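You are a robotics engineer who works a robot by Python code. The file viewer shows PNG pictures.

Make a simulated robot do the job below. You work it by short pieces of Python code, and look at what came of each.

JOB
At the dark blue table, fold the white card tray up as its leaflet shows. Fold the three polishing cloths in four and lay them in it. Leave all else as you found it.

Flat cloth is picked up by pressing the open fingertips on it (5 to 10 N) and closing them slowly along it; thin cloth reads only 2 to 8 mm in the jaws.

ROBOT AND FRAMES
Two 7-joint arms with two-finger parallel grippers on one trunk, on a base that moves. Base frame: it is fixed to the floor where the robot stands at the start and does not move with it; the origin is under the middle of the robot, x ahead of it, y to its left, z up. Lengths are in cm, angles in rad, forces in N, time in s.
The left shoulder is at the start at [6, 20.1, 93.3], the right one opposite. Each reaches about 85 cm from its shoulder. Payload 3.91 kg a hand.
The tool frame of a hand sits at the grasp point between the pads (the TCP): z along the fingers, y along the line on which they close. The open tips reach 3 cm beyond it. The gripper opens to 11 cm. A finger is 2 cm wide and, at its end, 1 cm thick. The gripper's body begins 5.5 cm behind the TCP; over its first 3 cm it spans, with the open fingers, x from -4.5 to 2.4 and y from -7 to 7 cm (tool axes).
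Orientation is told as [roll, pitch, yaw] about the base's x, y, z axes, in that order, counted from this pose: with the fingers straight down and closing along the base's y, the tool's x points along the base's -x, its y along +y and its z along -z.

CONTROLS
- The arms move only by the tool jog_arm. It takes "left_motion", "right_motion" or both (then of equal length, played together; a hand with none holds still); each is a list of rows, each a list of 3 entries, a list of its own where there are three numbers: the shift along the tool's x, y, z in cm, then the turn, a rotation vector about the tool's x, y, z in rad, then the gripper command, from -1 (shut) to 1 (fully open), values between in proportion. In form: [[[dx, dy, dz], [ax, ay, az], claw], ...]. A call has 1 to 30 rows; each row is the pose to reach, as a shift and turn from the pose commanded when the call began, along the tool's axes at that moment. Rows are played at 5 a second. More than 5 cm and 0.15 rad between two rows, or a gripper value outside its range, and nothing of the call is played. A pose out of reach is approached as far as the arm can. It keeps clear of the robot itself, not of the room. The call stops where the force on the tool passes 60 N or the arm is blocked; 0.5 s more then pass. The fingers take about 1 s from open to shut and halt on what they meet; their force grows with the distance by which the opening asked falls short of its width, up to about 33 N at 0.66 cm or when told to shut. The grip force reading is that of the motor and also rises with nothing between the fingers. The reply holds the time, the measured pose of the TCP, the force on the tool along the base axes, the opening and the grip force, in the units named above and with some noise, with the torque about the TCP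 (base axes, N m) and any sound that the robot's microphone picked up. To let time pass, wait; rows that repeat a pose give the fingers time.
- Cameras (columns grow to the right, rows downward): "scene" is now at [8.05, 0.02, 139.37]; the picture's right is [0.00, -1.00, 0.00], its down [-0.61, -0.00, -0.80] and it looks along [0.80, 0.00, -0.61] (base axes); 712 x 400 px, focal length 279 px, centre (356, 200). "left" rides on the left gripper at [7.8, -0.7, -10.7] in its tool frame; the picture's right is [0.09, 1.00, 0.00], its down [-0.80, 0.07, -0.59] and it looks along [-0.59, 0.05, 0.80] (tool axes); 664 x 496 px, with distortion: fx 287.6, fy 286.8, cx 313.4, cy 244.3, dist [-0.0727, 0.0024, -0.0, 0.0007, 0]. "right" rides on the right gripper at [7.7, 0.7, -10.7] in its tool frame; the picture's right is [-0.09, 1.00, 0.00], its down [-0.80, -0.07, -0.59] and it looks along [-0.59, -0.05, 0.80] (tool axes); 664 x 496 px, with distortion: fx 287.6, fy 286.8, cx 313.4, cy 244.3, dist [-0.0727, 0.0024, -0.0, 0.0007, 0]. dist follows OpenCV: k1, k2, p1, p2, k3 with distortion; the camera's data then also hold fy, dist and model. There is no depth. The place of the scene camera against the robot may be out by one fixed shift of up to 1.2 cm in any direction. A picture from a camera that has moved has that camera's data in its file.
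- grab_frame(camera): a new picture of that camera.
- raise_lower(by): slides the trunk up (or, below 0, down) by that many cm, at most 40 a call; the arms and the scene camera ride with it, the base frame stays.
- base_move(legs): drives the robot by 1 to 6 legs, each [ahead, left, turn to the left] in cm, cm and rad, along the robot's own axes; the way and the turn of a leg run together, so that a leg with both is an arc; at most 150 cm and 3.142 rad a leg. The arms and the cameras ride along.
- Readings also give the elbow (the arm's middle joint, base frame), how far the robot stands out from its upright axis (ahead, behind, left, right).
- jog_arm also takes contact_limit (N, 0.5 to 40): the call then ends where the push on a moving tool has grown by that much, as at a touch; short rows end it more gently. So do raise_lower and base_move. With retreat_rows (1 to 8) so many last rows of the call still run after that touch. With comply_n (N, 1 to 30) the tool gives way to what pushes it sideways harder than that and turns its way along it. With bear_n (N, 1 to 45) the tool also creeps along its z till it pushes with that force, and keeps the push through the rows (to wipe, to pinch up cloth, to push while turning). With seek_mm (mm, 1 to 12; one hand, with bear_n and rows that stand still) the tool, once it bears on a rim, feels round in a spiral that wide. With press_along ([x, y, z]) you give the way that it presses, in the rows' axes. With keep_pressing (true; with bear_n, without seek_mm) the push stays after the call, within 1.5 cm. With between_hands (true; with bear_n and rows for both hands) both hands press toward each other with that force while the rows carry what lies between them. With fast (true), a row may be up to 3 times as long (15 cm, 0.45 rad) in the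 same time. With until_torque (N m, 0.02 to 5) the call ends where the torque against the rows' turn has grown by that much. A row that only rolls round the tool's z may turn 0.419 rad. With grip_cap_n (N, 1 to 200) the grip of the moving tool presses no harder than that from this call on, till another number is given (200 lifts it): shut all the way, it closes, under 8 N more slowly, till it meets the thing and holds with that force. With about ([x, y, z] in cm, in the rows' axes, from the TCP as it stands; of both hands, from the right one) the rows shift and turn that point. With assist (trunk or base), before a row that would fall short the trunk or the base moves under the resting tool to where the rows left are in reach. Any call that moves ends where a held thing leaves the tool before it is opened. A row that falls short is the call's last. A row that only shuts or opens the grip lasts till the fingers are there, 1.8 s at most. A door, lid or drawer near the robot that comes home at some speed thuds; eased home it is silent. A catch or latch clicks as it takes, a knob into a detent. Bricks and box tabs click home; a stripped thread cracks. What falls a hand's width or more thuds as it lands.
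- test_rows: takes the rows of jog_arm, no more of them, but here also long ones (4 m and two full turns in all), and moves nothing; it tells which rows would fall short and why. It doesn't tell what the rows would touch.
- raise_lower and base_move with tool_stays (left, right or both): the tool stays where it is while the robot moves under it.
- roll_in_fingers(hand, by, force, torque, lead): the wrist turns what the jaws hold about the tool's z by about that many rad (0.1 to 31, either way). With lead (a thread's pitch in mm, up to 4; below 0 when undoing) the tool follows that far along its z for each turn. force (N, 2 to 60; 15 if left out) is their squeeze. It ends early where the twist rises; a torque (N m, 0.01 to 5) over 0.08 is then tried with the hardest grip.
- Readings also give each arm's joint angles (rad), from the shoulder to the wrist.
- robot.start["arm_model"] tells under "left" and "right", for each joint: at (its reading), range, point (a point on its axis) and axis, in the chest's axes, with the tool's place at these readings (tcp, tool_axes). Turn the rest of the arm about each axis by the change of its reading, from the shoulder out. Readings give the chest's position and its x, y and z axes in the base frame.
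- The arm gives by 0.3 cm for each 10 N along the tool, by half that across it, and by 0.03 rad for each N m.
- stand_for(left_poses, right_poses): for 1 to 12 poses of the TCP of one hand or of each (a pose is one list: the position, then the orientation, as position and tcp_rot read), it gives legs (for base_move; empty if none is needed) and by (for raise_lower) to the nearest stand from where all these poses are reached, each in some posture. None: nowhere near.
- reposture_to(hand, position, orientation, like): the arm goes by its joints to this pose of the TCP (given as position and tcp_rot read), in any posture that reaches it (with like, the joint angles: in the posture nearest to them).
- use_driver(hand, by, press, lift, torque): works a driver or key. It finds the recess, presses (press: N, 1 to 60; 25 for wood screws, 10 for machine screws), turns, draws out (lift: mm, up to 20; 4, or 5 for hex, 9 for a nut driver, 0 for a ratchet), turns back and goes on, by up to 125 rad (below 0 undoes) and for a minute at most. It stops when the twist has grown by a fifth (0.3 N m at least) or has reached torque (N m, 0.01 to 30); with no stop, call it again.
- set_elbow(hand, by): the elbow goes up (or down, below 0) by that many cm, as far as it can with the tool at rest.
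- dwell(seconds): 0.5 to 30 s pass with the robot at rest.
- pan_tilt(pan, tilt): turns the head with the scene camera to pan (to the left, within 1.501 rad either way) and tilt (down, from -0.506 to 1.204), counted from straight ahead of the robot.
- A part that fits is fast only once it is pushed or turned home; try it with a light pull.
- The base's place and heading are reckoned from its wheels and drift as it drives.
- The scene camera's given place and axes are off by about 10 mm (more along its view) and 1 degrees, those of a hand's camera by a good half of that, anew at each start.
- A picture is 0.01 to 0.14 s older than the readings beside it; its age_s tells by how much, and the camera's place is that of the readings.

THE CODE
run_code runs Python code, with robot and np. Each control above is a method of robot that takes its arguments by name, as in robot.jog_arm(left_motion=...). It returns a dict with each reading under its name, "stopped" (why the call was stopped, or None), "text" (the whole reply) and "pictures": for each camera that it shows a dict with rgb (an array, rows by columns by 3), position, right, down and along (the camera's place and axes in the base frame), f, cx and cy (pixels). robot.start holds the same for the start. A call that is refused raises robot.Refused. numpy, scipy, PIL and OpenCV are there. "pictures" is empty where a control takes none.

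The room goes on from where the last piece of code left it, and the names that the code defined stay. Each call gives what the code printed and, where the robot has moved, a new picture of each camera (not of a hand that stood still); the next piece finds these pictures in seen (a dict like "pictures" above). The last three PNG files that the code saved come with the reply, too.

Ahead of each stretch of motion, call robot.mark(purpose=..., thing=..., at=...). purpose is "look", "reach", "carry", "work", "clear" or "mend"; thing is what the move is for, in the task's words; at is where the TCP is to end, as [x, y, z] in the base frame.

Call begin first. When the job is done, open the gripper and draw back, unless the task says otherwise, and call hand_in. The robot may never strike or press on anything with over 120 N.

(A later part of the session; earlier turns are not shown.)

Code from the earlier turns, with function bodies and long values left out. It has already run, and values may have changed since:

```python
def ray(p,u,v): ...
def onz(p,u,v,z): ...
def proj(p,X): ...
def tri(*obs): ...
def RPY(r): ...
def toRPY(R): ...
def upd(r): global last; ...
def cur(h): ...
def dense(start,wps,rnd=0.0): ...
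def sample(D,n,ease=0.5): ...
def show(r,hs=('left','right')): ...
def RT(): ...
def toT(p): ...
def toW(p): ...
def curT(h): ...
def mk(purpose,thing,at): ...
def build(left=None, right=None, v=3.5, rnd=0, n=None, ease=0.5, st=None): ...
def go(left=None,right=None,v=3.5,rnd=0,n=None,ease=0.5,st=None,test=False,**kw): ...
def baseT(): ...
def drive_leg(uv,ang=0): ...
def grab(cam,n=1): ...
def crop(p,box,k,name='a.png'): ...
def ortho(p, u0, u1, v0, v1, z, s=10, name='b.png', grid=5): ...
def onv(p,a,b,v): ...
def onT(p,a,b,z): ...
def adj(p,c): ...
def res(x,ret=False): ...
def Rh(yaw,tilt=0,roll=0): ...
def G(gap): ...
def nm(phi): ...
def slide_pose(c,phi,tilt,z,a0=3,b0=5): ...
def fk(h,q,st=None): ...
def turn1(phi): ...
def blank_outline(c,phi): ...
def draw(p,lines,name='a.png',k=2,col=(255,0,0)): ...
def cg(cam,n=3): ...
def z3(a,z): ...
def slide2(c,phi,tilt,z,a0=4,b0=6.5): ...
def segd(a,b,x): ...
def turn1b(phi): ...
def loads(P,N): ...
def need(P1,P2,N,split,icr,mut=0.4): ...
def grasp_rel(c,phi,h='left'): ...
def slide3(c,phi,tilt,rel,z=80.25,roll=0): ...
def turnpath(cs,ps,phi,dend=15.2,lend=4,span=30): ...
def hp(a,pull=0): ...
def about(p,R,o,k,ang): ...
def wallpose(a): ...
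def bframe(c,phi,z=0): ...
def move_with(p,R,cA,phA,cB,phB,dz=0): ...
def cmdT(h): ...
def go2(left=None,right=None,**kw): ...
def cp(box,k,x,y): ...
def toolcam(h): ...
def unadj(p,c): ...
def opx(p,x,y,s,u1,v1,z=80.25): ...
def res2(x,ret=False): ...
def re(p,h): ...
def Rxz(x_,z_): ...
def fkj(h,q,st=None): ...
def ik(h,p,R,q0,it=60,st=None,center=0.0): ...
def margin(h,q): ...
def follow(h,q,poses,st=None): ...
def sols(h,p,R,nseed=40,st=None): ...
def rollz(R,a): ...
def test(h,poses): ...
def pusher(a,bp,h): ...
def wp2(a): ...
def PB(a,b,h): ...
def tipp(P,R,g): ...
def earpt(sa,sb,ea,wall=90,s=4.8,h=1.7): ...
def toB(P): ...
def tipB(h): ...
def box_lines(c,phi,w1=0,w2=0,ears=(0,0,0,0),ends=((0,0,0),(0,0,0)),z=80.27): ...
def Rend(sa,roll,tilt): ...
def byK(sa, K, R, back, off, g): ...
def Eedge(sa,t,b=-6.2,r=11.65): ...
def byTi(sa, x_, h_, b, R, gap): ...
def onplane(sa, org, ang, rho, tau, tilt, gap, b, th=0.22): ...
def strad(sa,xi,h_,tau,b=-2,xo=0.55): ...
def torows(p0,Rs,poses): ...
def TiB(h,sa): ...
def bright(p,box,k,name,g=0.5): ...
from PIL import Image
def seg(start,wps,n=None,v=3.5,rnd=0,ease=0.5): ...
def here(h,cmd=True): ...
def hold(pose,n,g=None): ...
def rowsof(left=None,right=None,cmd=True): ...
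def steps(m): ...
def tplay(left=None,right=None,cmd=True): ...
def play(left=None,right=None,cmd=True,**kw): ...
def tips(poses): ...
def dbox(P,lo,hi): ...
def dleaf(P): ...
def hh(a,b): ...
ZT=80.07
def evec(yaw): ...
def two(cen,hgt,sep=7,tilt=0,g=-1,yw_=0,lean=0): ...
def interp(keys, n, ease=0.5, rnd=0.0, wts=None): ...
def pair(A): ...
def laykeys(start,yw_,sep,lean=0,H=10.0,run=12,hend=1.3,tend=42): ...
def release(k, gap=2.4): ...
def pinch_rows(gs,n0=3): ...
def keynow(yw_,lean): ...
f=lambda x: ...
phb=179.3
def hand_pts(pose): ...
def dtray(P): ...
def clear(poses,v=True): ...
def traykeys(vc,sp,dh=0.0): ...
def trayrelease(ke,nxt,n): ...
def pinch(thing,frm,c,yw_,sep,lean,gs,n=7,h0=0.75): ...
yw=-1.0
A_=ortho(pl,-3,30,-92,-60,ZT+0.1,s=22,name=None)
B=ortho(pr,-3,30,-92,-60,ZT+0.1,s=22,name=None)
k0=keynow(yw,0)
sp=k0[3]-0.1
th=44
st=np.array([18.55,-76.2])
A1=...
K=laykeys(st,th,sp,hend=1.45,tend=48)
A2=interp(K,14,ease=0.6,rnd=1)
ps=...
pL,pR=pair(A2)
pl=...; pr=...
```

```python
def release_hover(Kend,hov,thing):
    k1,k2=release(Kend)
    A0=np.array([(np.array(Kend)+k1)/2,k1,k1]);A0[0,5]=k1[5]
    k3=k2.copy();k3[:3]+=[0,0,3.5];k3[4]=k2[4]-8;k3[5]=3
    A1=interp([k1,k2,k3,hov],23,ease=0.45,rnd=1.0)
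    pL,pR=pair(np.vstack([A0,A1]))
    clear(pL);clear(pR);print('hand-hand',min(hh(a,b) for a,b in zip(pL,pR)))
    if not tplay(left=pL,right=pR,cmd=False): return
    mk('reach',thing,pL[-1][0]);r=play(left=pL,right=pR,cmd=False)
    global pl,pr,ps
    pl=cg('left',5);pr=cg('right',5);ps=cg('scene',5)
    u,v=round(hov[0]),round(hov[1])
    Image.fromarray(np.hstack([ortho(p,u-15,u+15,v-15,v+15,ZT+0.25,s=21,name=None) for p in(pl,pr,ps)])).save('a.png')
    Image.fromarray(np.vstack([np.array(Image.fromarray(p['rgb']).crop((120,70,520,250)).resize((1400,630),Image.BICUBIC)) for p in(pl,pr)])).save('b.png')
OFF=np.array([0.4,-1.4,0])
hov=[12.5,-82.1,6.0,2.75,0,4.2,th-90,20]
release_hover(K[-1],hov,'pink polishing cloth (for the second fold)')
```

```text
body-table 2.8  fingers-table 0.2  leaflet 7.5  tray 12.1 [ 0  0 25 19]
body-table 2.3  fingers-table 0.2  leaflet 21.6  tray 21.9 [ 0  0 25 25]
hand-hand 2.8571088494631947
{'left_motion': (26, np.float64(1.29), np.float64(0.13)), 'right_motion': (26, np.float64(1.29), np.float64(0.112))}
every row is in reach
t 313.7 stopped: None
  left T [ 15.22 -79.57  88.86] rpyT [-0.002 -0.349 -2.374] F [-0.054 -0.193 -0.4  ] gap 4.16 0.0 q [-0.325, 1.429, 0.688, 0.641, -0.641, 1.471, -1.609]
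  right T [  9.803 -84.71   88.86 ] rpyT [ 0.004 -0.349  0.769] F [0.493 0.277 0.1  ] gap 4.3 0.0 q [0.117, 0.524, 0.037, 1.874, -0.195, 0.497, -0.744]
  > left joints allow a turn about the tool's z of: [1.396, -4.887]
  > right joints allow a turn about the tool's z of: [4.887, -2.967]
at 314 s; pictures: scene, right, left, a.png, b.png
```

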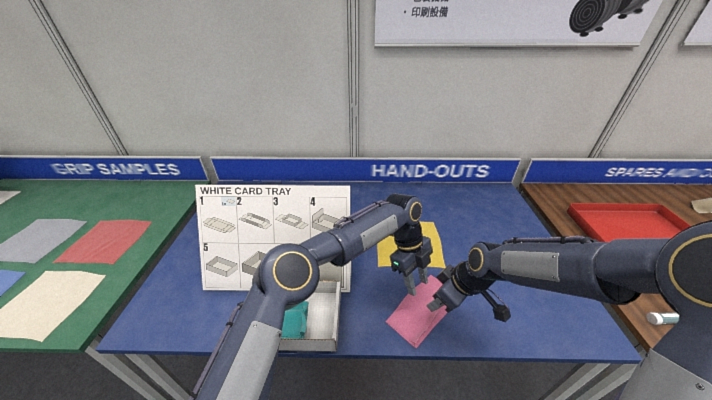

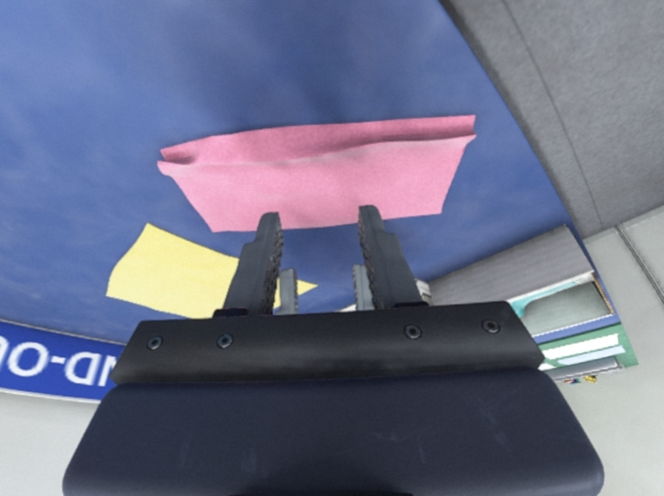

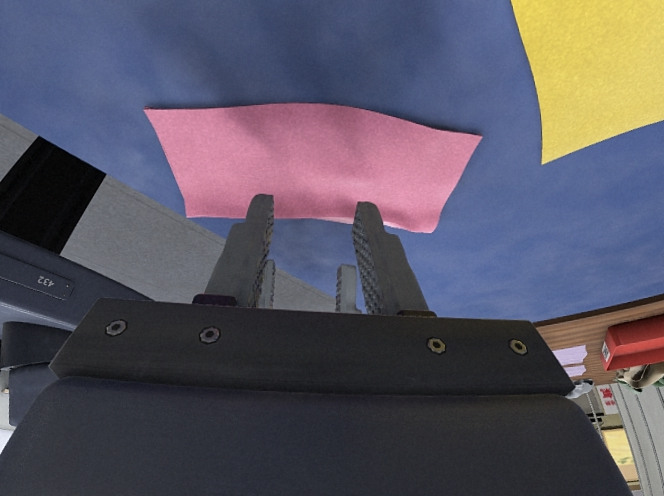

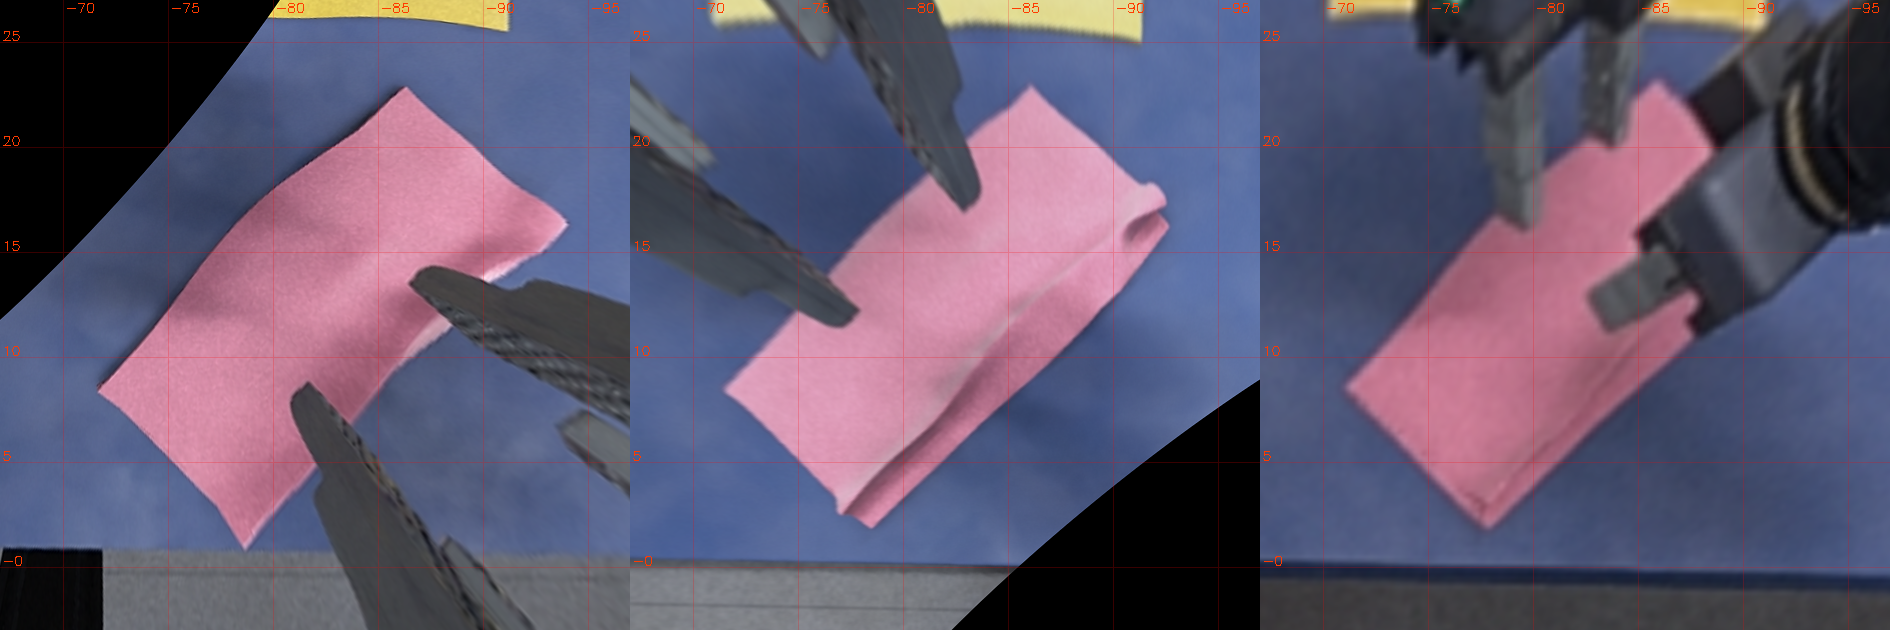

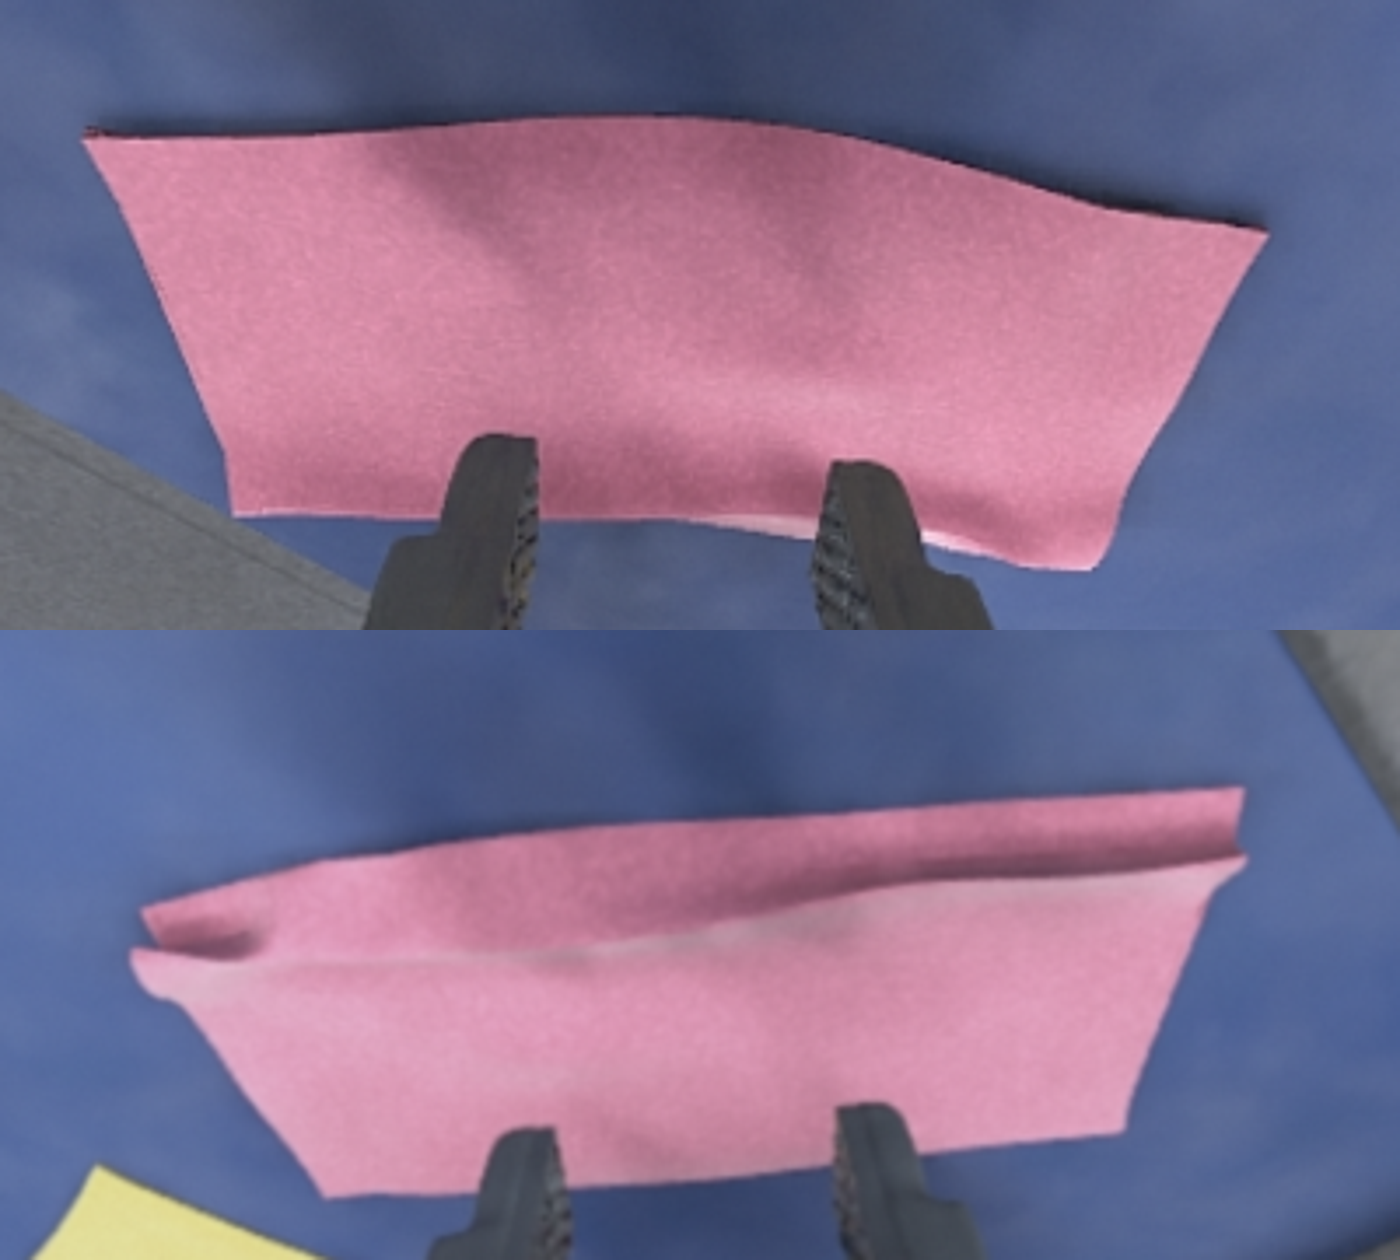

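```python
y2=-45.0;c2=np.array([12.45,-82.15])
r=pinch('pink polishing cloth (second fold)',hov,c2,y2,2.85,20,[4.2,3.5,2.8,2.1,1.4,0],n=4,h0=1.1)
```

```text
body-table 8.3  fingers-table 0.8  leaflet 6.5  tray 11.8 [3 3 3 3]
body-table 8.3  fingers-table 0.8  leaflet 21.0  tray 20.9 [3 3 3 3]
{'left_motion': (4, np.float64(1.63), np.float64(0.006)), 'right_motion': (4, np.float64(1.63), np.float64(0.006))}
every row is in reach
t 315.5 stopped: None
  left T [ 15.15  -79.374  83.99 ] rpyT [ 0.    -0.344 -2.357] F [ 0.085 -0.439  0.1  ] gap 4.16 0.0 q [-0.29, 1.48, 0.658, 0.693, -0.654, 1.367, -1.602]
  right T [  9.722 -84.926  84.   ] rpyT [ 0.    -0.354  0.788] F [0.204 0.358 0.4  ] gap 4.12 0.0 q [0.171, 0.635, 0.038, 1.887, -0.215, 0.368, -0.789]
  > left joints allow a turn about the tool's z of: [1.396, -4.887]
  > right joints allow a turn about the tool's z of: [4.887, -2.967]
t 323.6 stopped: None
  left T [ 14.956 -79.621  83.36 ] rpyT [ 0.004 -0.351 -2.352] F [-0.647  0.285  8.   ] gap 0.34 33.4 q [-0.29, 1.492, 0.656, 0.693, -0.649, 1.351, -1.6]
  right T [ 10.012 -84.634  83.32 ] rpyT [-0.002 -0.354  0.783] F [0.805 1.021 6.8  ] gap 0.23 33.4 q [0.159, 0.66, 0.026, 1.876, -0.218, 0.351, -0.775]
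  > left joints allow a turn about the tool's z of: [1.396, -4.887]
  > right joints allow a turn about the tool's z of: [4.887, -2.967]
at 324 s; pictures: scene, right, left, a.png, b.png
```

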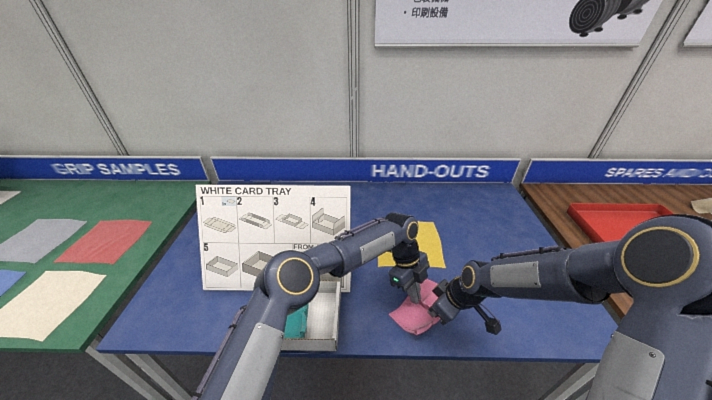

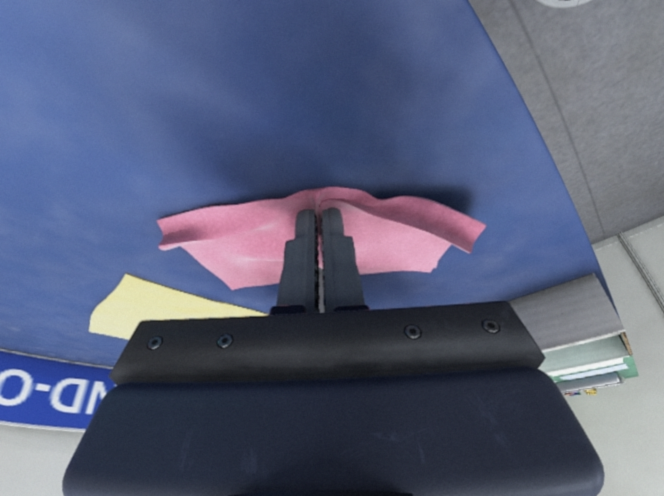

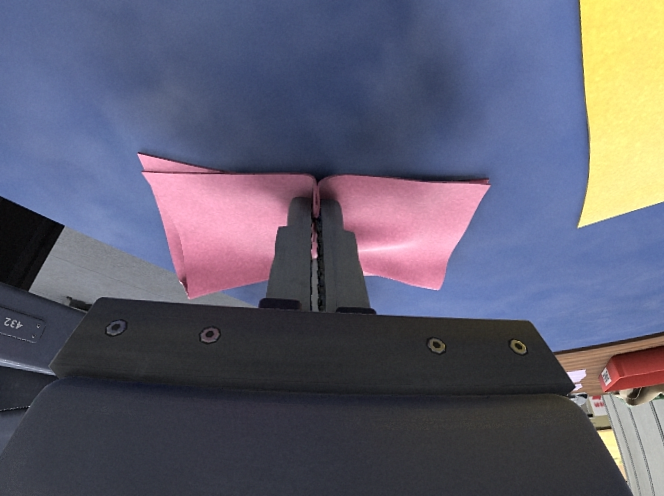

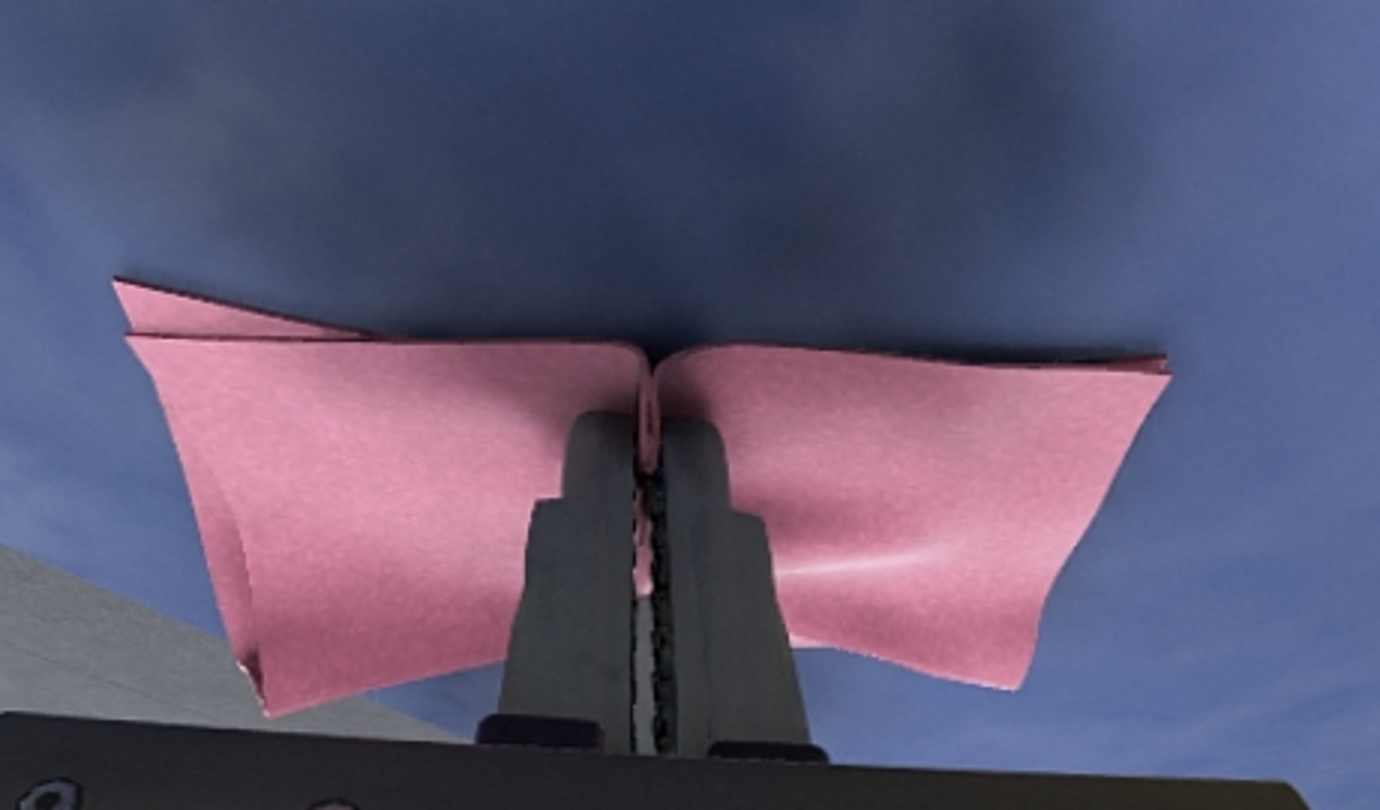

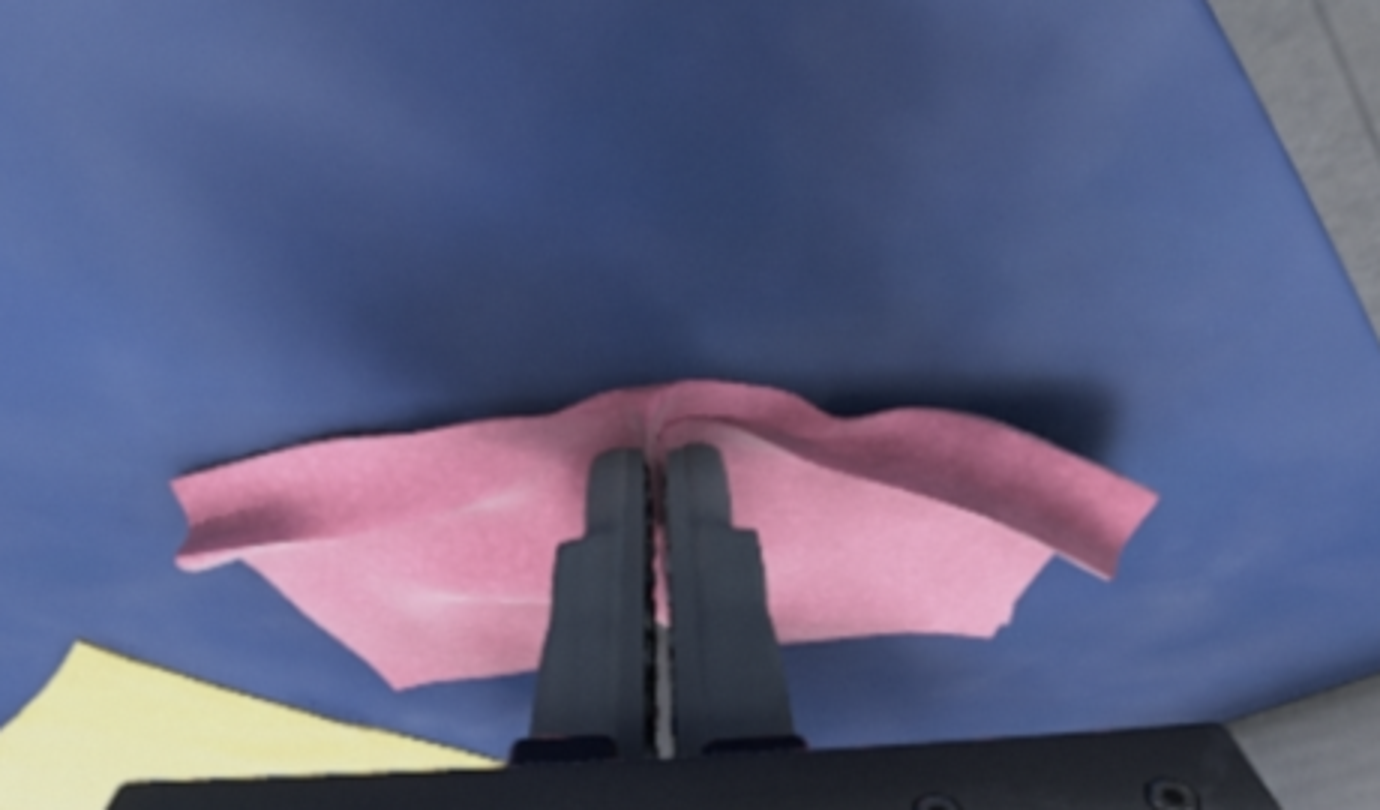

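```python
k0=keynow(y2,20);print(np.round(k0,2));sp=k0[3]-0.1
kb=list(k0);kb[2]=12.0;kb[3]=sp
A=interp([k0,kb],11,ease=0.9)
pL,pR=pair(A);clear(pL)
if tplay(left=pL,right=pR):
    mk('work','pink polishing cloth (second fold)',pL[-1][0])
    r=play(left=pL,right=pR)
    pl=cg('left',3);pr=cg('right',3);ps=cg('scene',4)
    crop(pl,(100,40,560,330),3,'a.png');crop(pr,(100,40,560,330),3,'b.png');crop(ps,(350,230,480,350),8,'c.png')
```

```text
[ 12.5  -82.13   0.45   2.48   0.     0.   -45.    20.  ]
body-table 7.9  fingers-table 0.4  leaflet 6.8  tray 11.8 [0 0 0 0]
{'left_motion': (11, np.float64(1.58), np.float64(0.007)), 'right_motion': (11, np.float64(1.58), np.float64(0.006))}
every row is in reach
t 326.4 stopped: None
  left T [ 14.855 -79.759  94.7  ] rpyT [-0.005 -0.346 -2.359] F [ 0.412 -0.012 -0.1  ] gap 0.32 32.6 q [-0.375, 1.354, 0.675, 0.599, -0.592, 1.564, -1.578]
  right T [ 10.053 -84.562  94.78 ] rpyT [ 0.004 -0.346  0.786] F [ 0.273  0.235 -0.2  ] gap 0.23 32.5 q [0.084, 0.415, 0.066, 1.815, -0.185, 0.677, -0.73]
  > left joints allow a turn about the tool's z of: [1.396, -4.712]
  > right joints allow a turn about the tool's z of: [4.712, -2.967]
at 327 s; pictures: scene, right, left, a.png, b.png, c.png
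```

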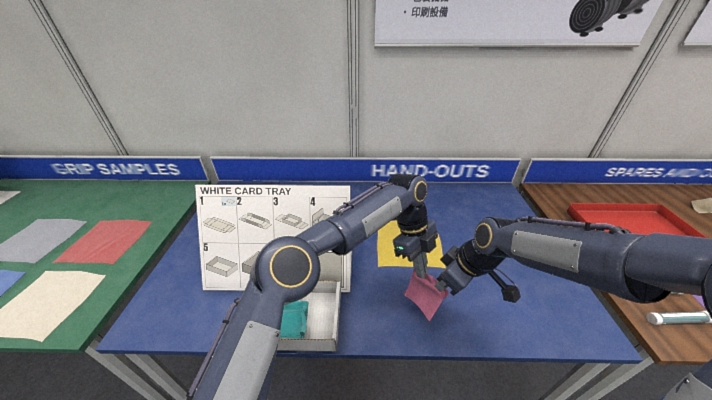

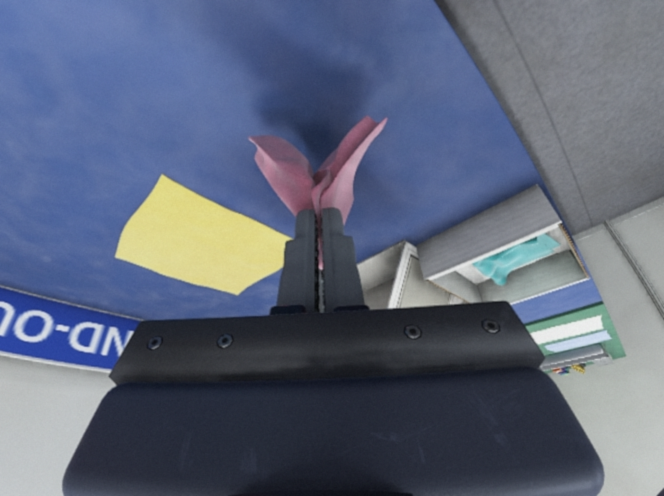

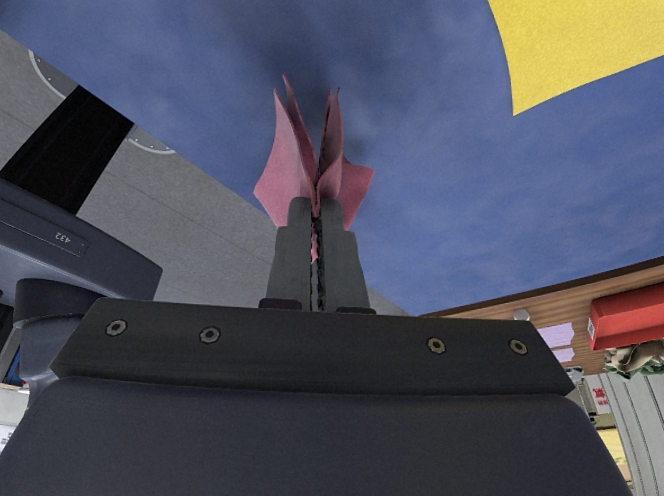

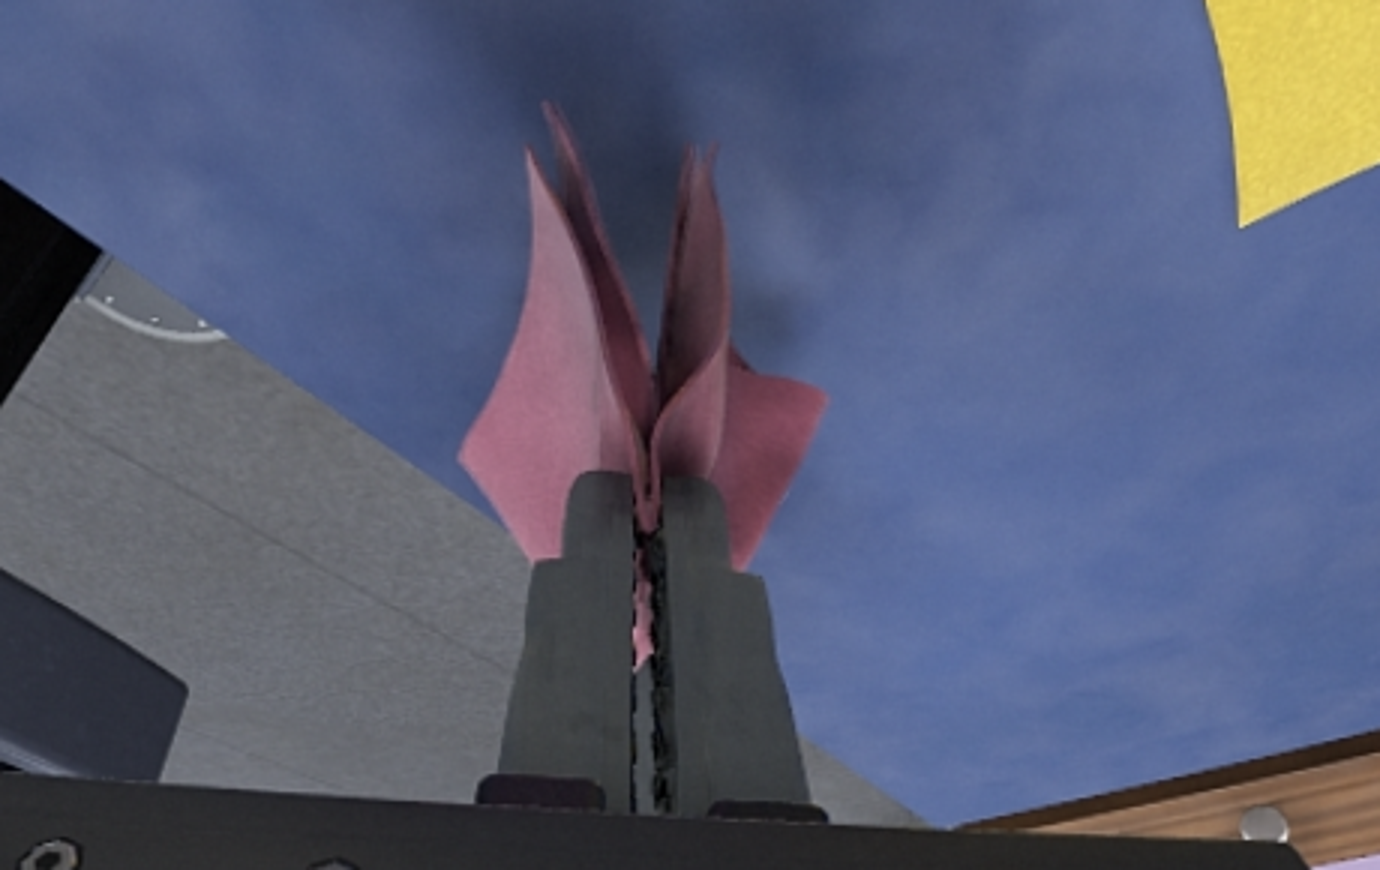

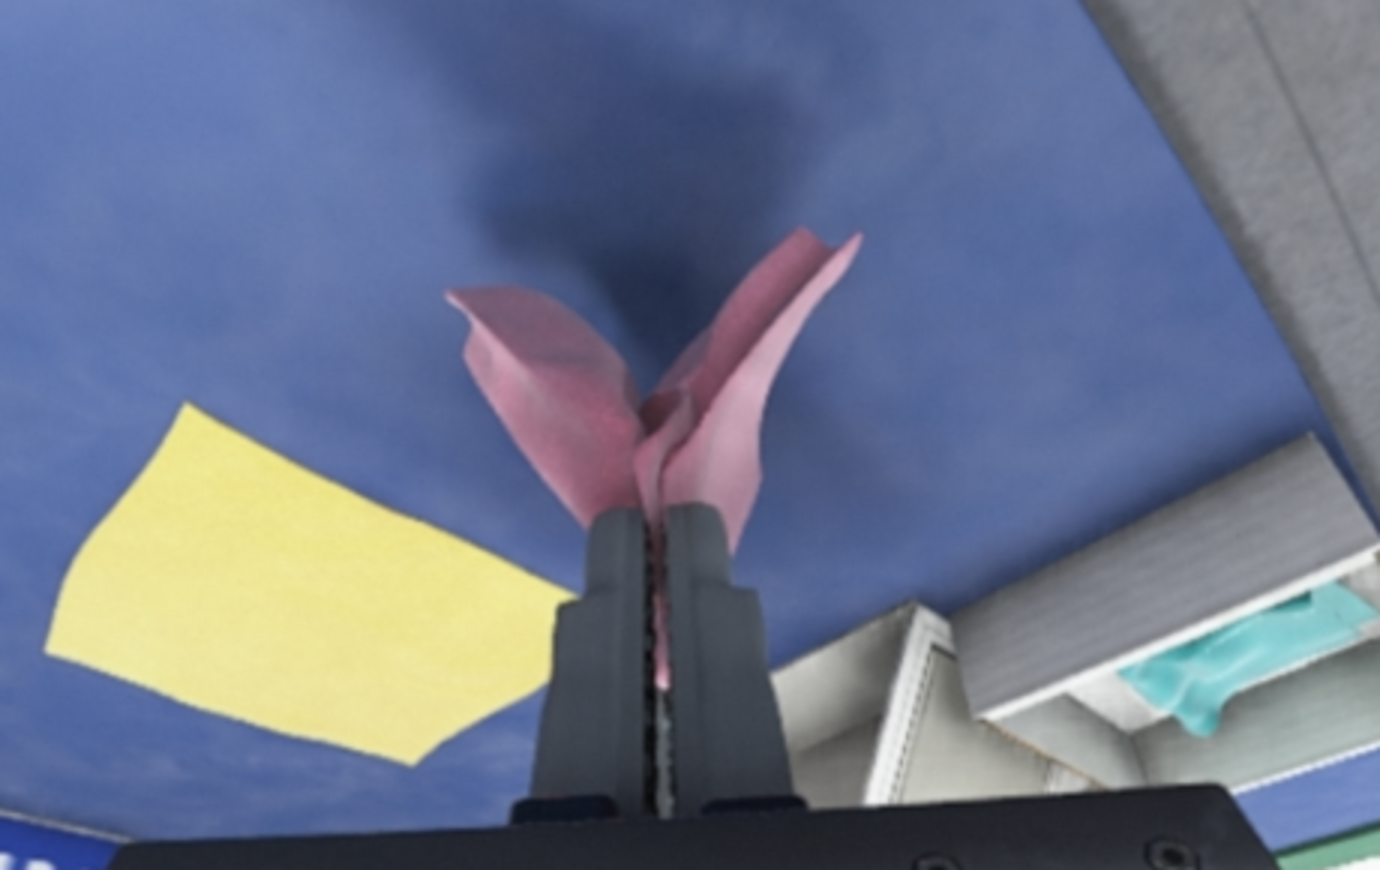

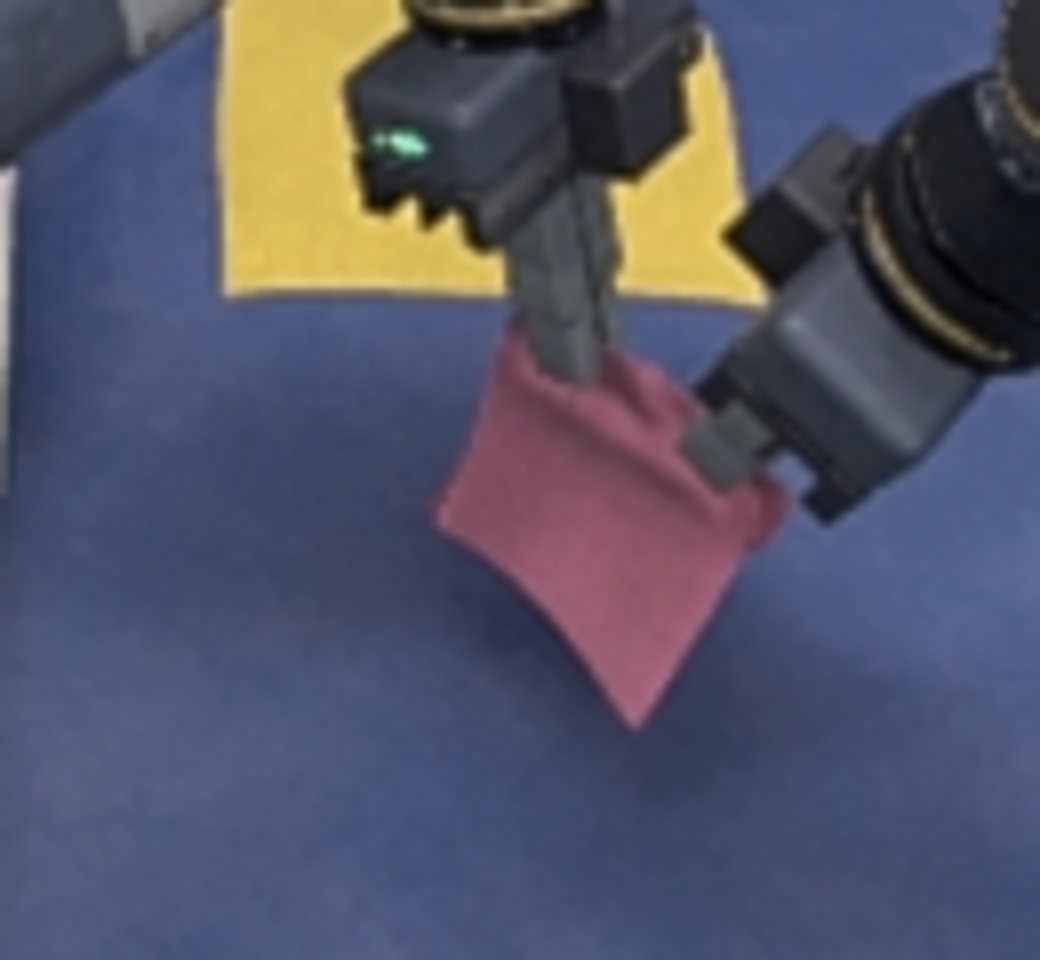

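```python
k0=keynow(y2,20);sp=k0[3]
cb=np.array([9.4,-48.7]);vc=-52.2
KT=traykeys(vc,sp,0.7)
A1=interp([k0,[3,-73,13.5,sp,-4,0,-26,20],[-5.5,-61,13.6,sp,-10,0,-6,20],KT[0]],19,ease=0.9,rnd=3)
pL,pR=pair(A1);clear(pL);clear(pR)
if tplay(left=pL,right=pR,cmd=False):
    mk('carry','pink polishing cloth (to the tray)',pair([KT[-1]])[0][0][0])
    r=play(left=pL,right=pR,cmd=False)
    pl=cg('left',4);pr=cg('right',4);ps=cg('scene',4)
    L=box_lines(cb,phb,90,90,(90,90,90,90),((90,90,90),(90,90,90)))+[np.array([(31.9,-18.7,106.5),(17,-18.7,80.1),(17,-60.7,80.1),(31.9,-60.7,106.5)])+OFF]
    draw(pl,L,'a.png',2);draw(pr,L,'b.png',2);crop(ps,(230,250,380,400),7,'c.png')
```

```text
body-table 18.3  fingers-table 11.6  leaflet 9.7  tray 8.5 [18  0  3 11]
body-table 18.3  fingers-table 11.6  leaflet 22.0  tray 9.6 [18  0 18 15]
{'left_motion': (19, np.float64(3.06), np.float64(0.072)), 'right_motion': (19, np.float64(2.69), np.float64(0.072))}
every row is in reach
t 331.6 stopped: None
  left T [ -5.508 -48.75   95.74 ] rpyT [-0.257 -0.342 -1.479] F [-0.108 -0.385 -0.2  ] gap 0.32 33.2 q [0.539, 0.349, 0.703, 2.042, -0.201, 1.059, -1.204]
  right T [ -5.392 -55.605  95.63 ] rpyT [ 0.26  -0.332  1.485] F [ 0.535  0.058 -0.2  ] gap 0.23 33.1 q [-0.351, 0.684, 0.389, 1.799, -0.124, 0.881, -0.723]
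  > left joints allow a turn about the tool's z of: [2.793, -4.538]
  > right joints allow a turn about the tool's z of: [4.712, -2.967]
at 332 s; pictures: scene, right, left, a.png, b.png, c.png
```

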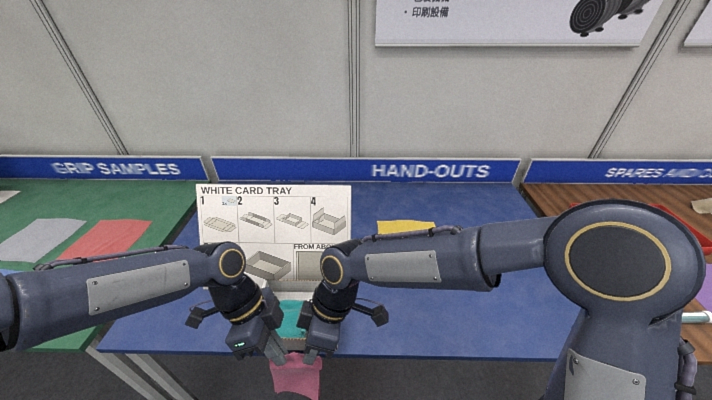

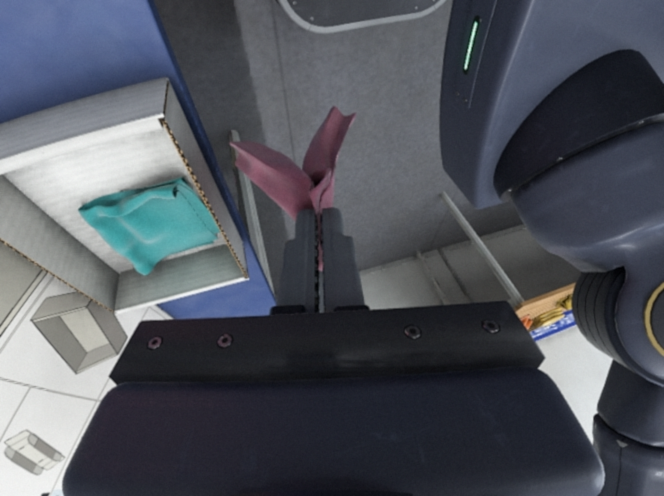

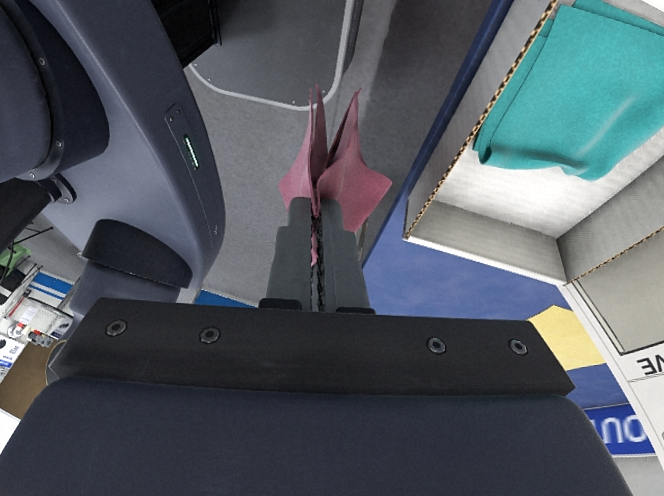

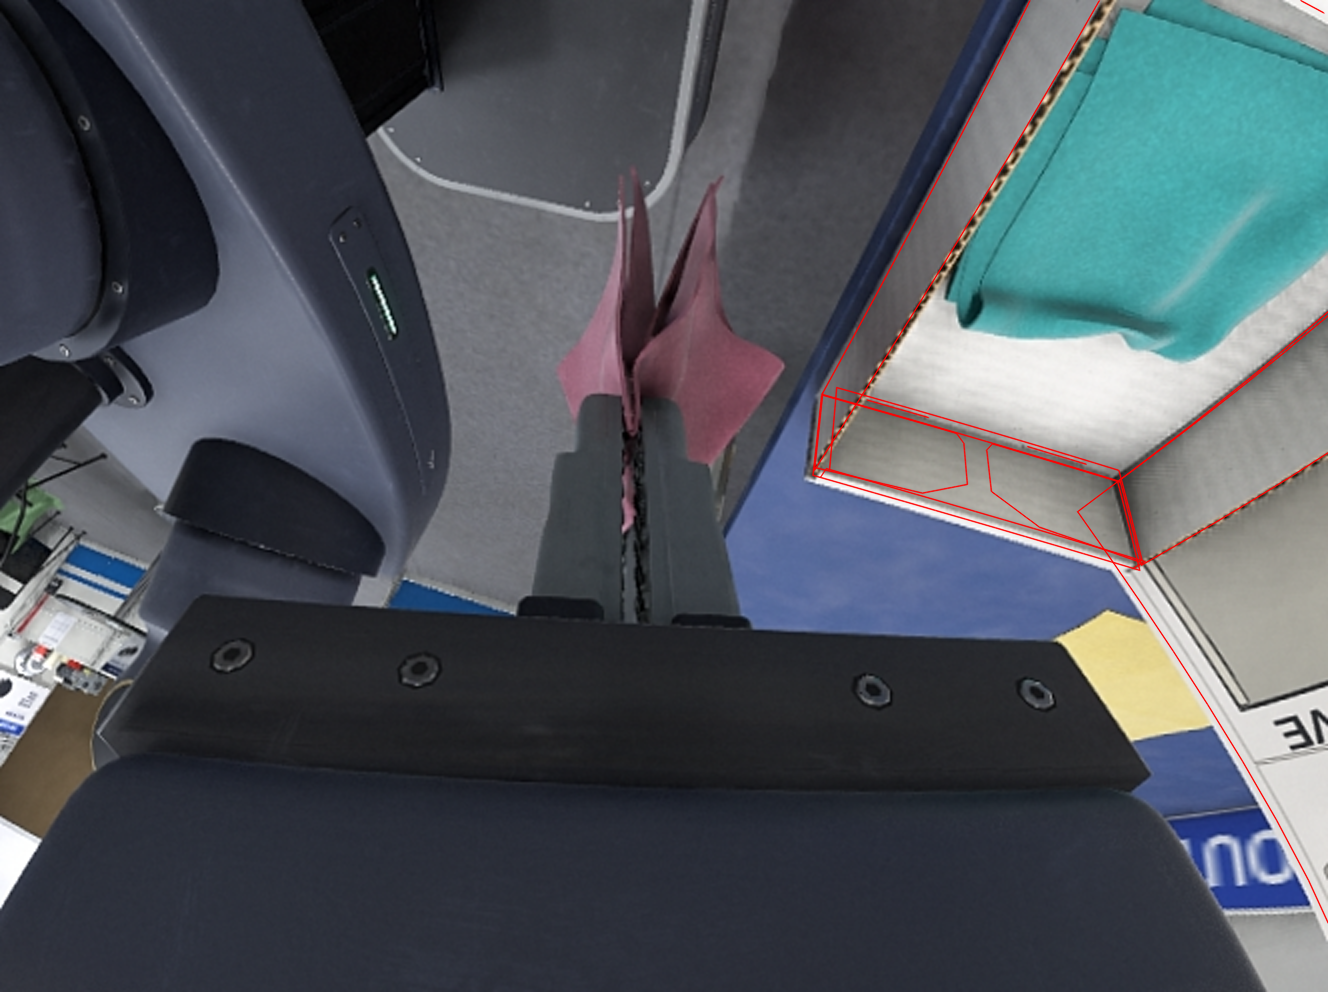

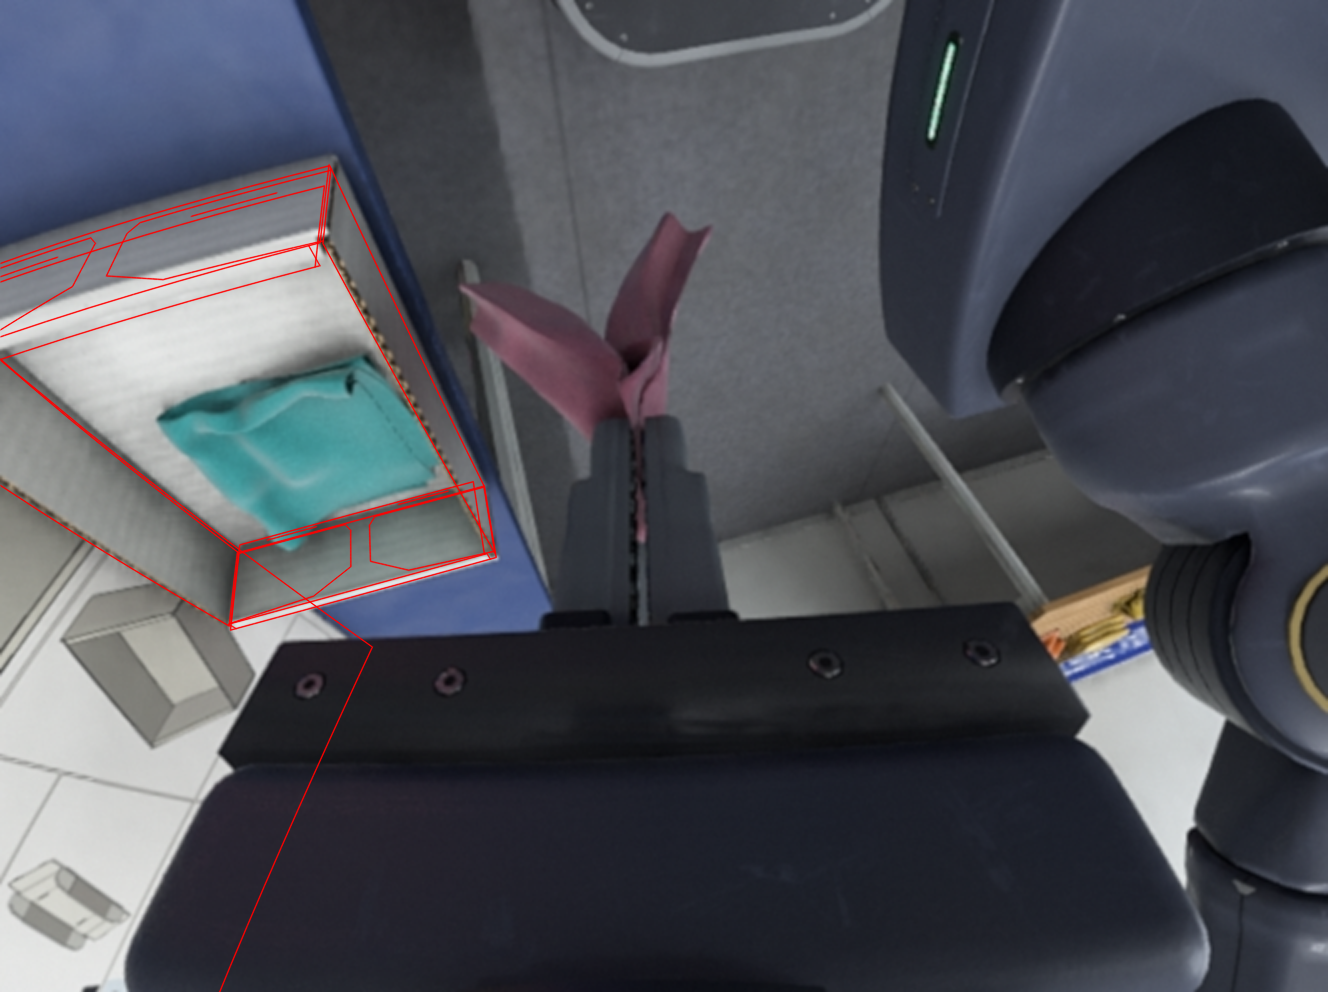

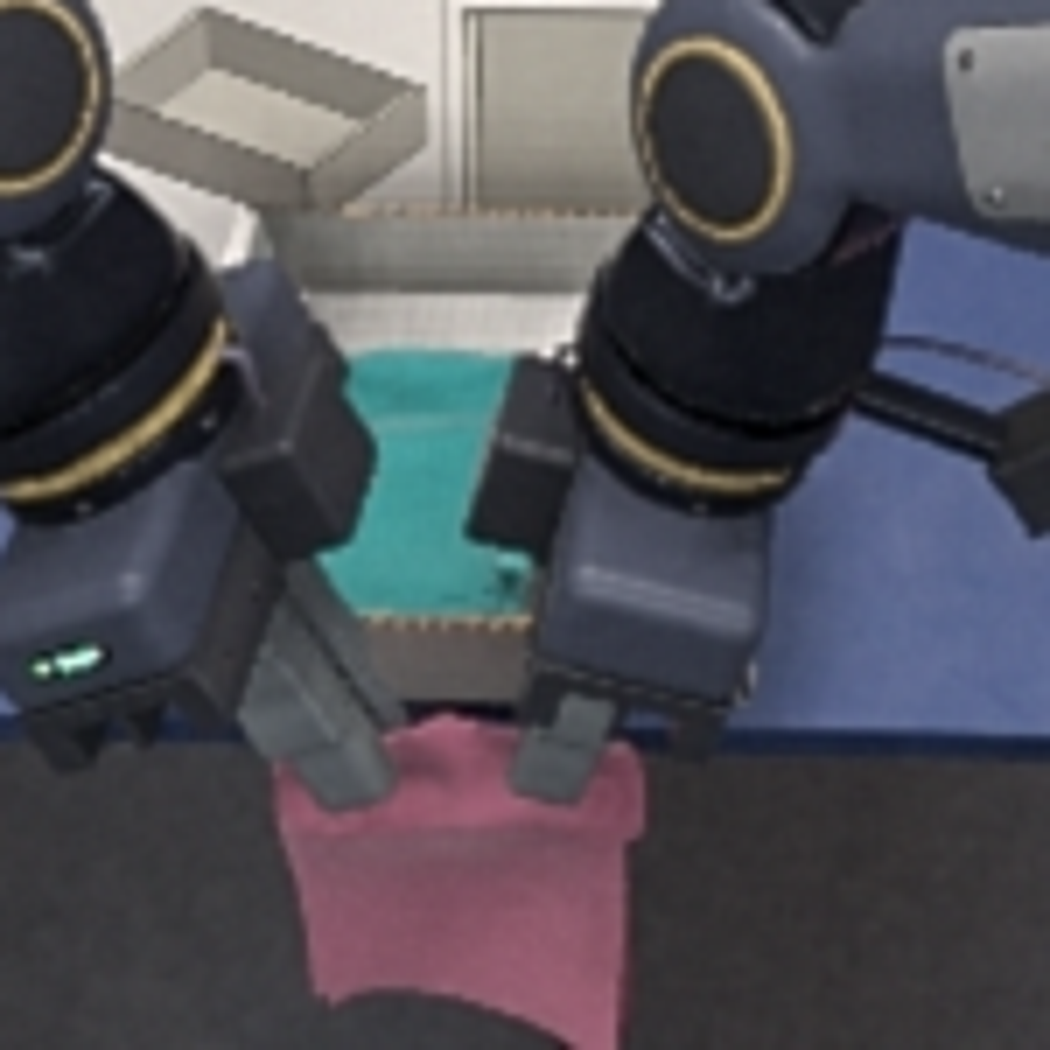

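```python
for nm_,a,b in(('lead',(784,366),(462,286)),('trail',(558,370),(712,228)),('teal corner',(1185,360),(160,418)),('teal tube end',(965,330),(352,378))):
    X,e=tri((pl,f(a[0]),f(a[1])),(pr,f(b[0]),f(b[1])));print(nm_,toT(X),e)
print(np.round(keynow(0,20),2))
```

```text
lead [ -1.731 -54.737  83.527] [0.22, 0.22]
trail [-10.796 -56.178  85.771] [0.07, 0.07]
teal corner [ 13.301 -50.802  81.234] [0.15, 0.15]
teal tube end [  4.13  -51.278  82.813] [0.26, 0.26]
[ -6.13 -52.19  12.88   2.4    0.     0.     0.    20.  ]
at 332 s; pictures: none, as the robot has not moved
```

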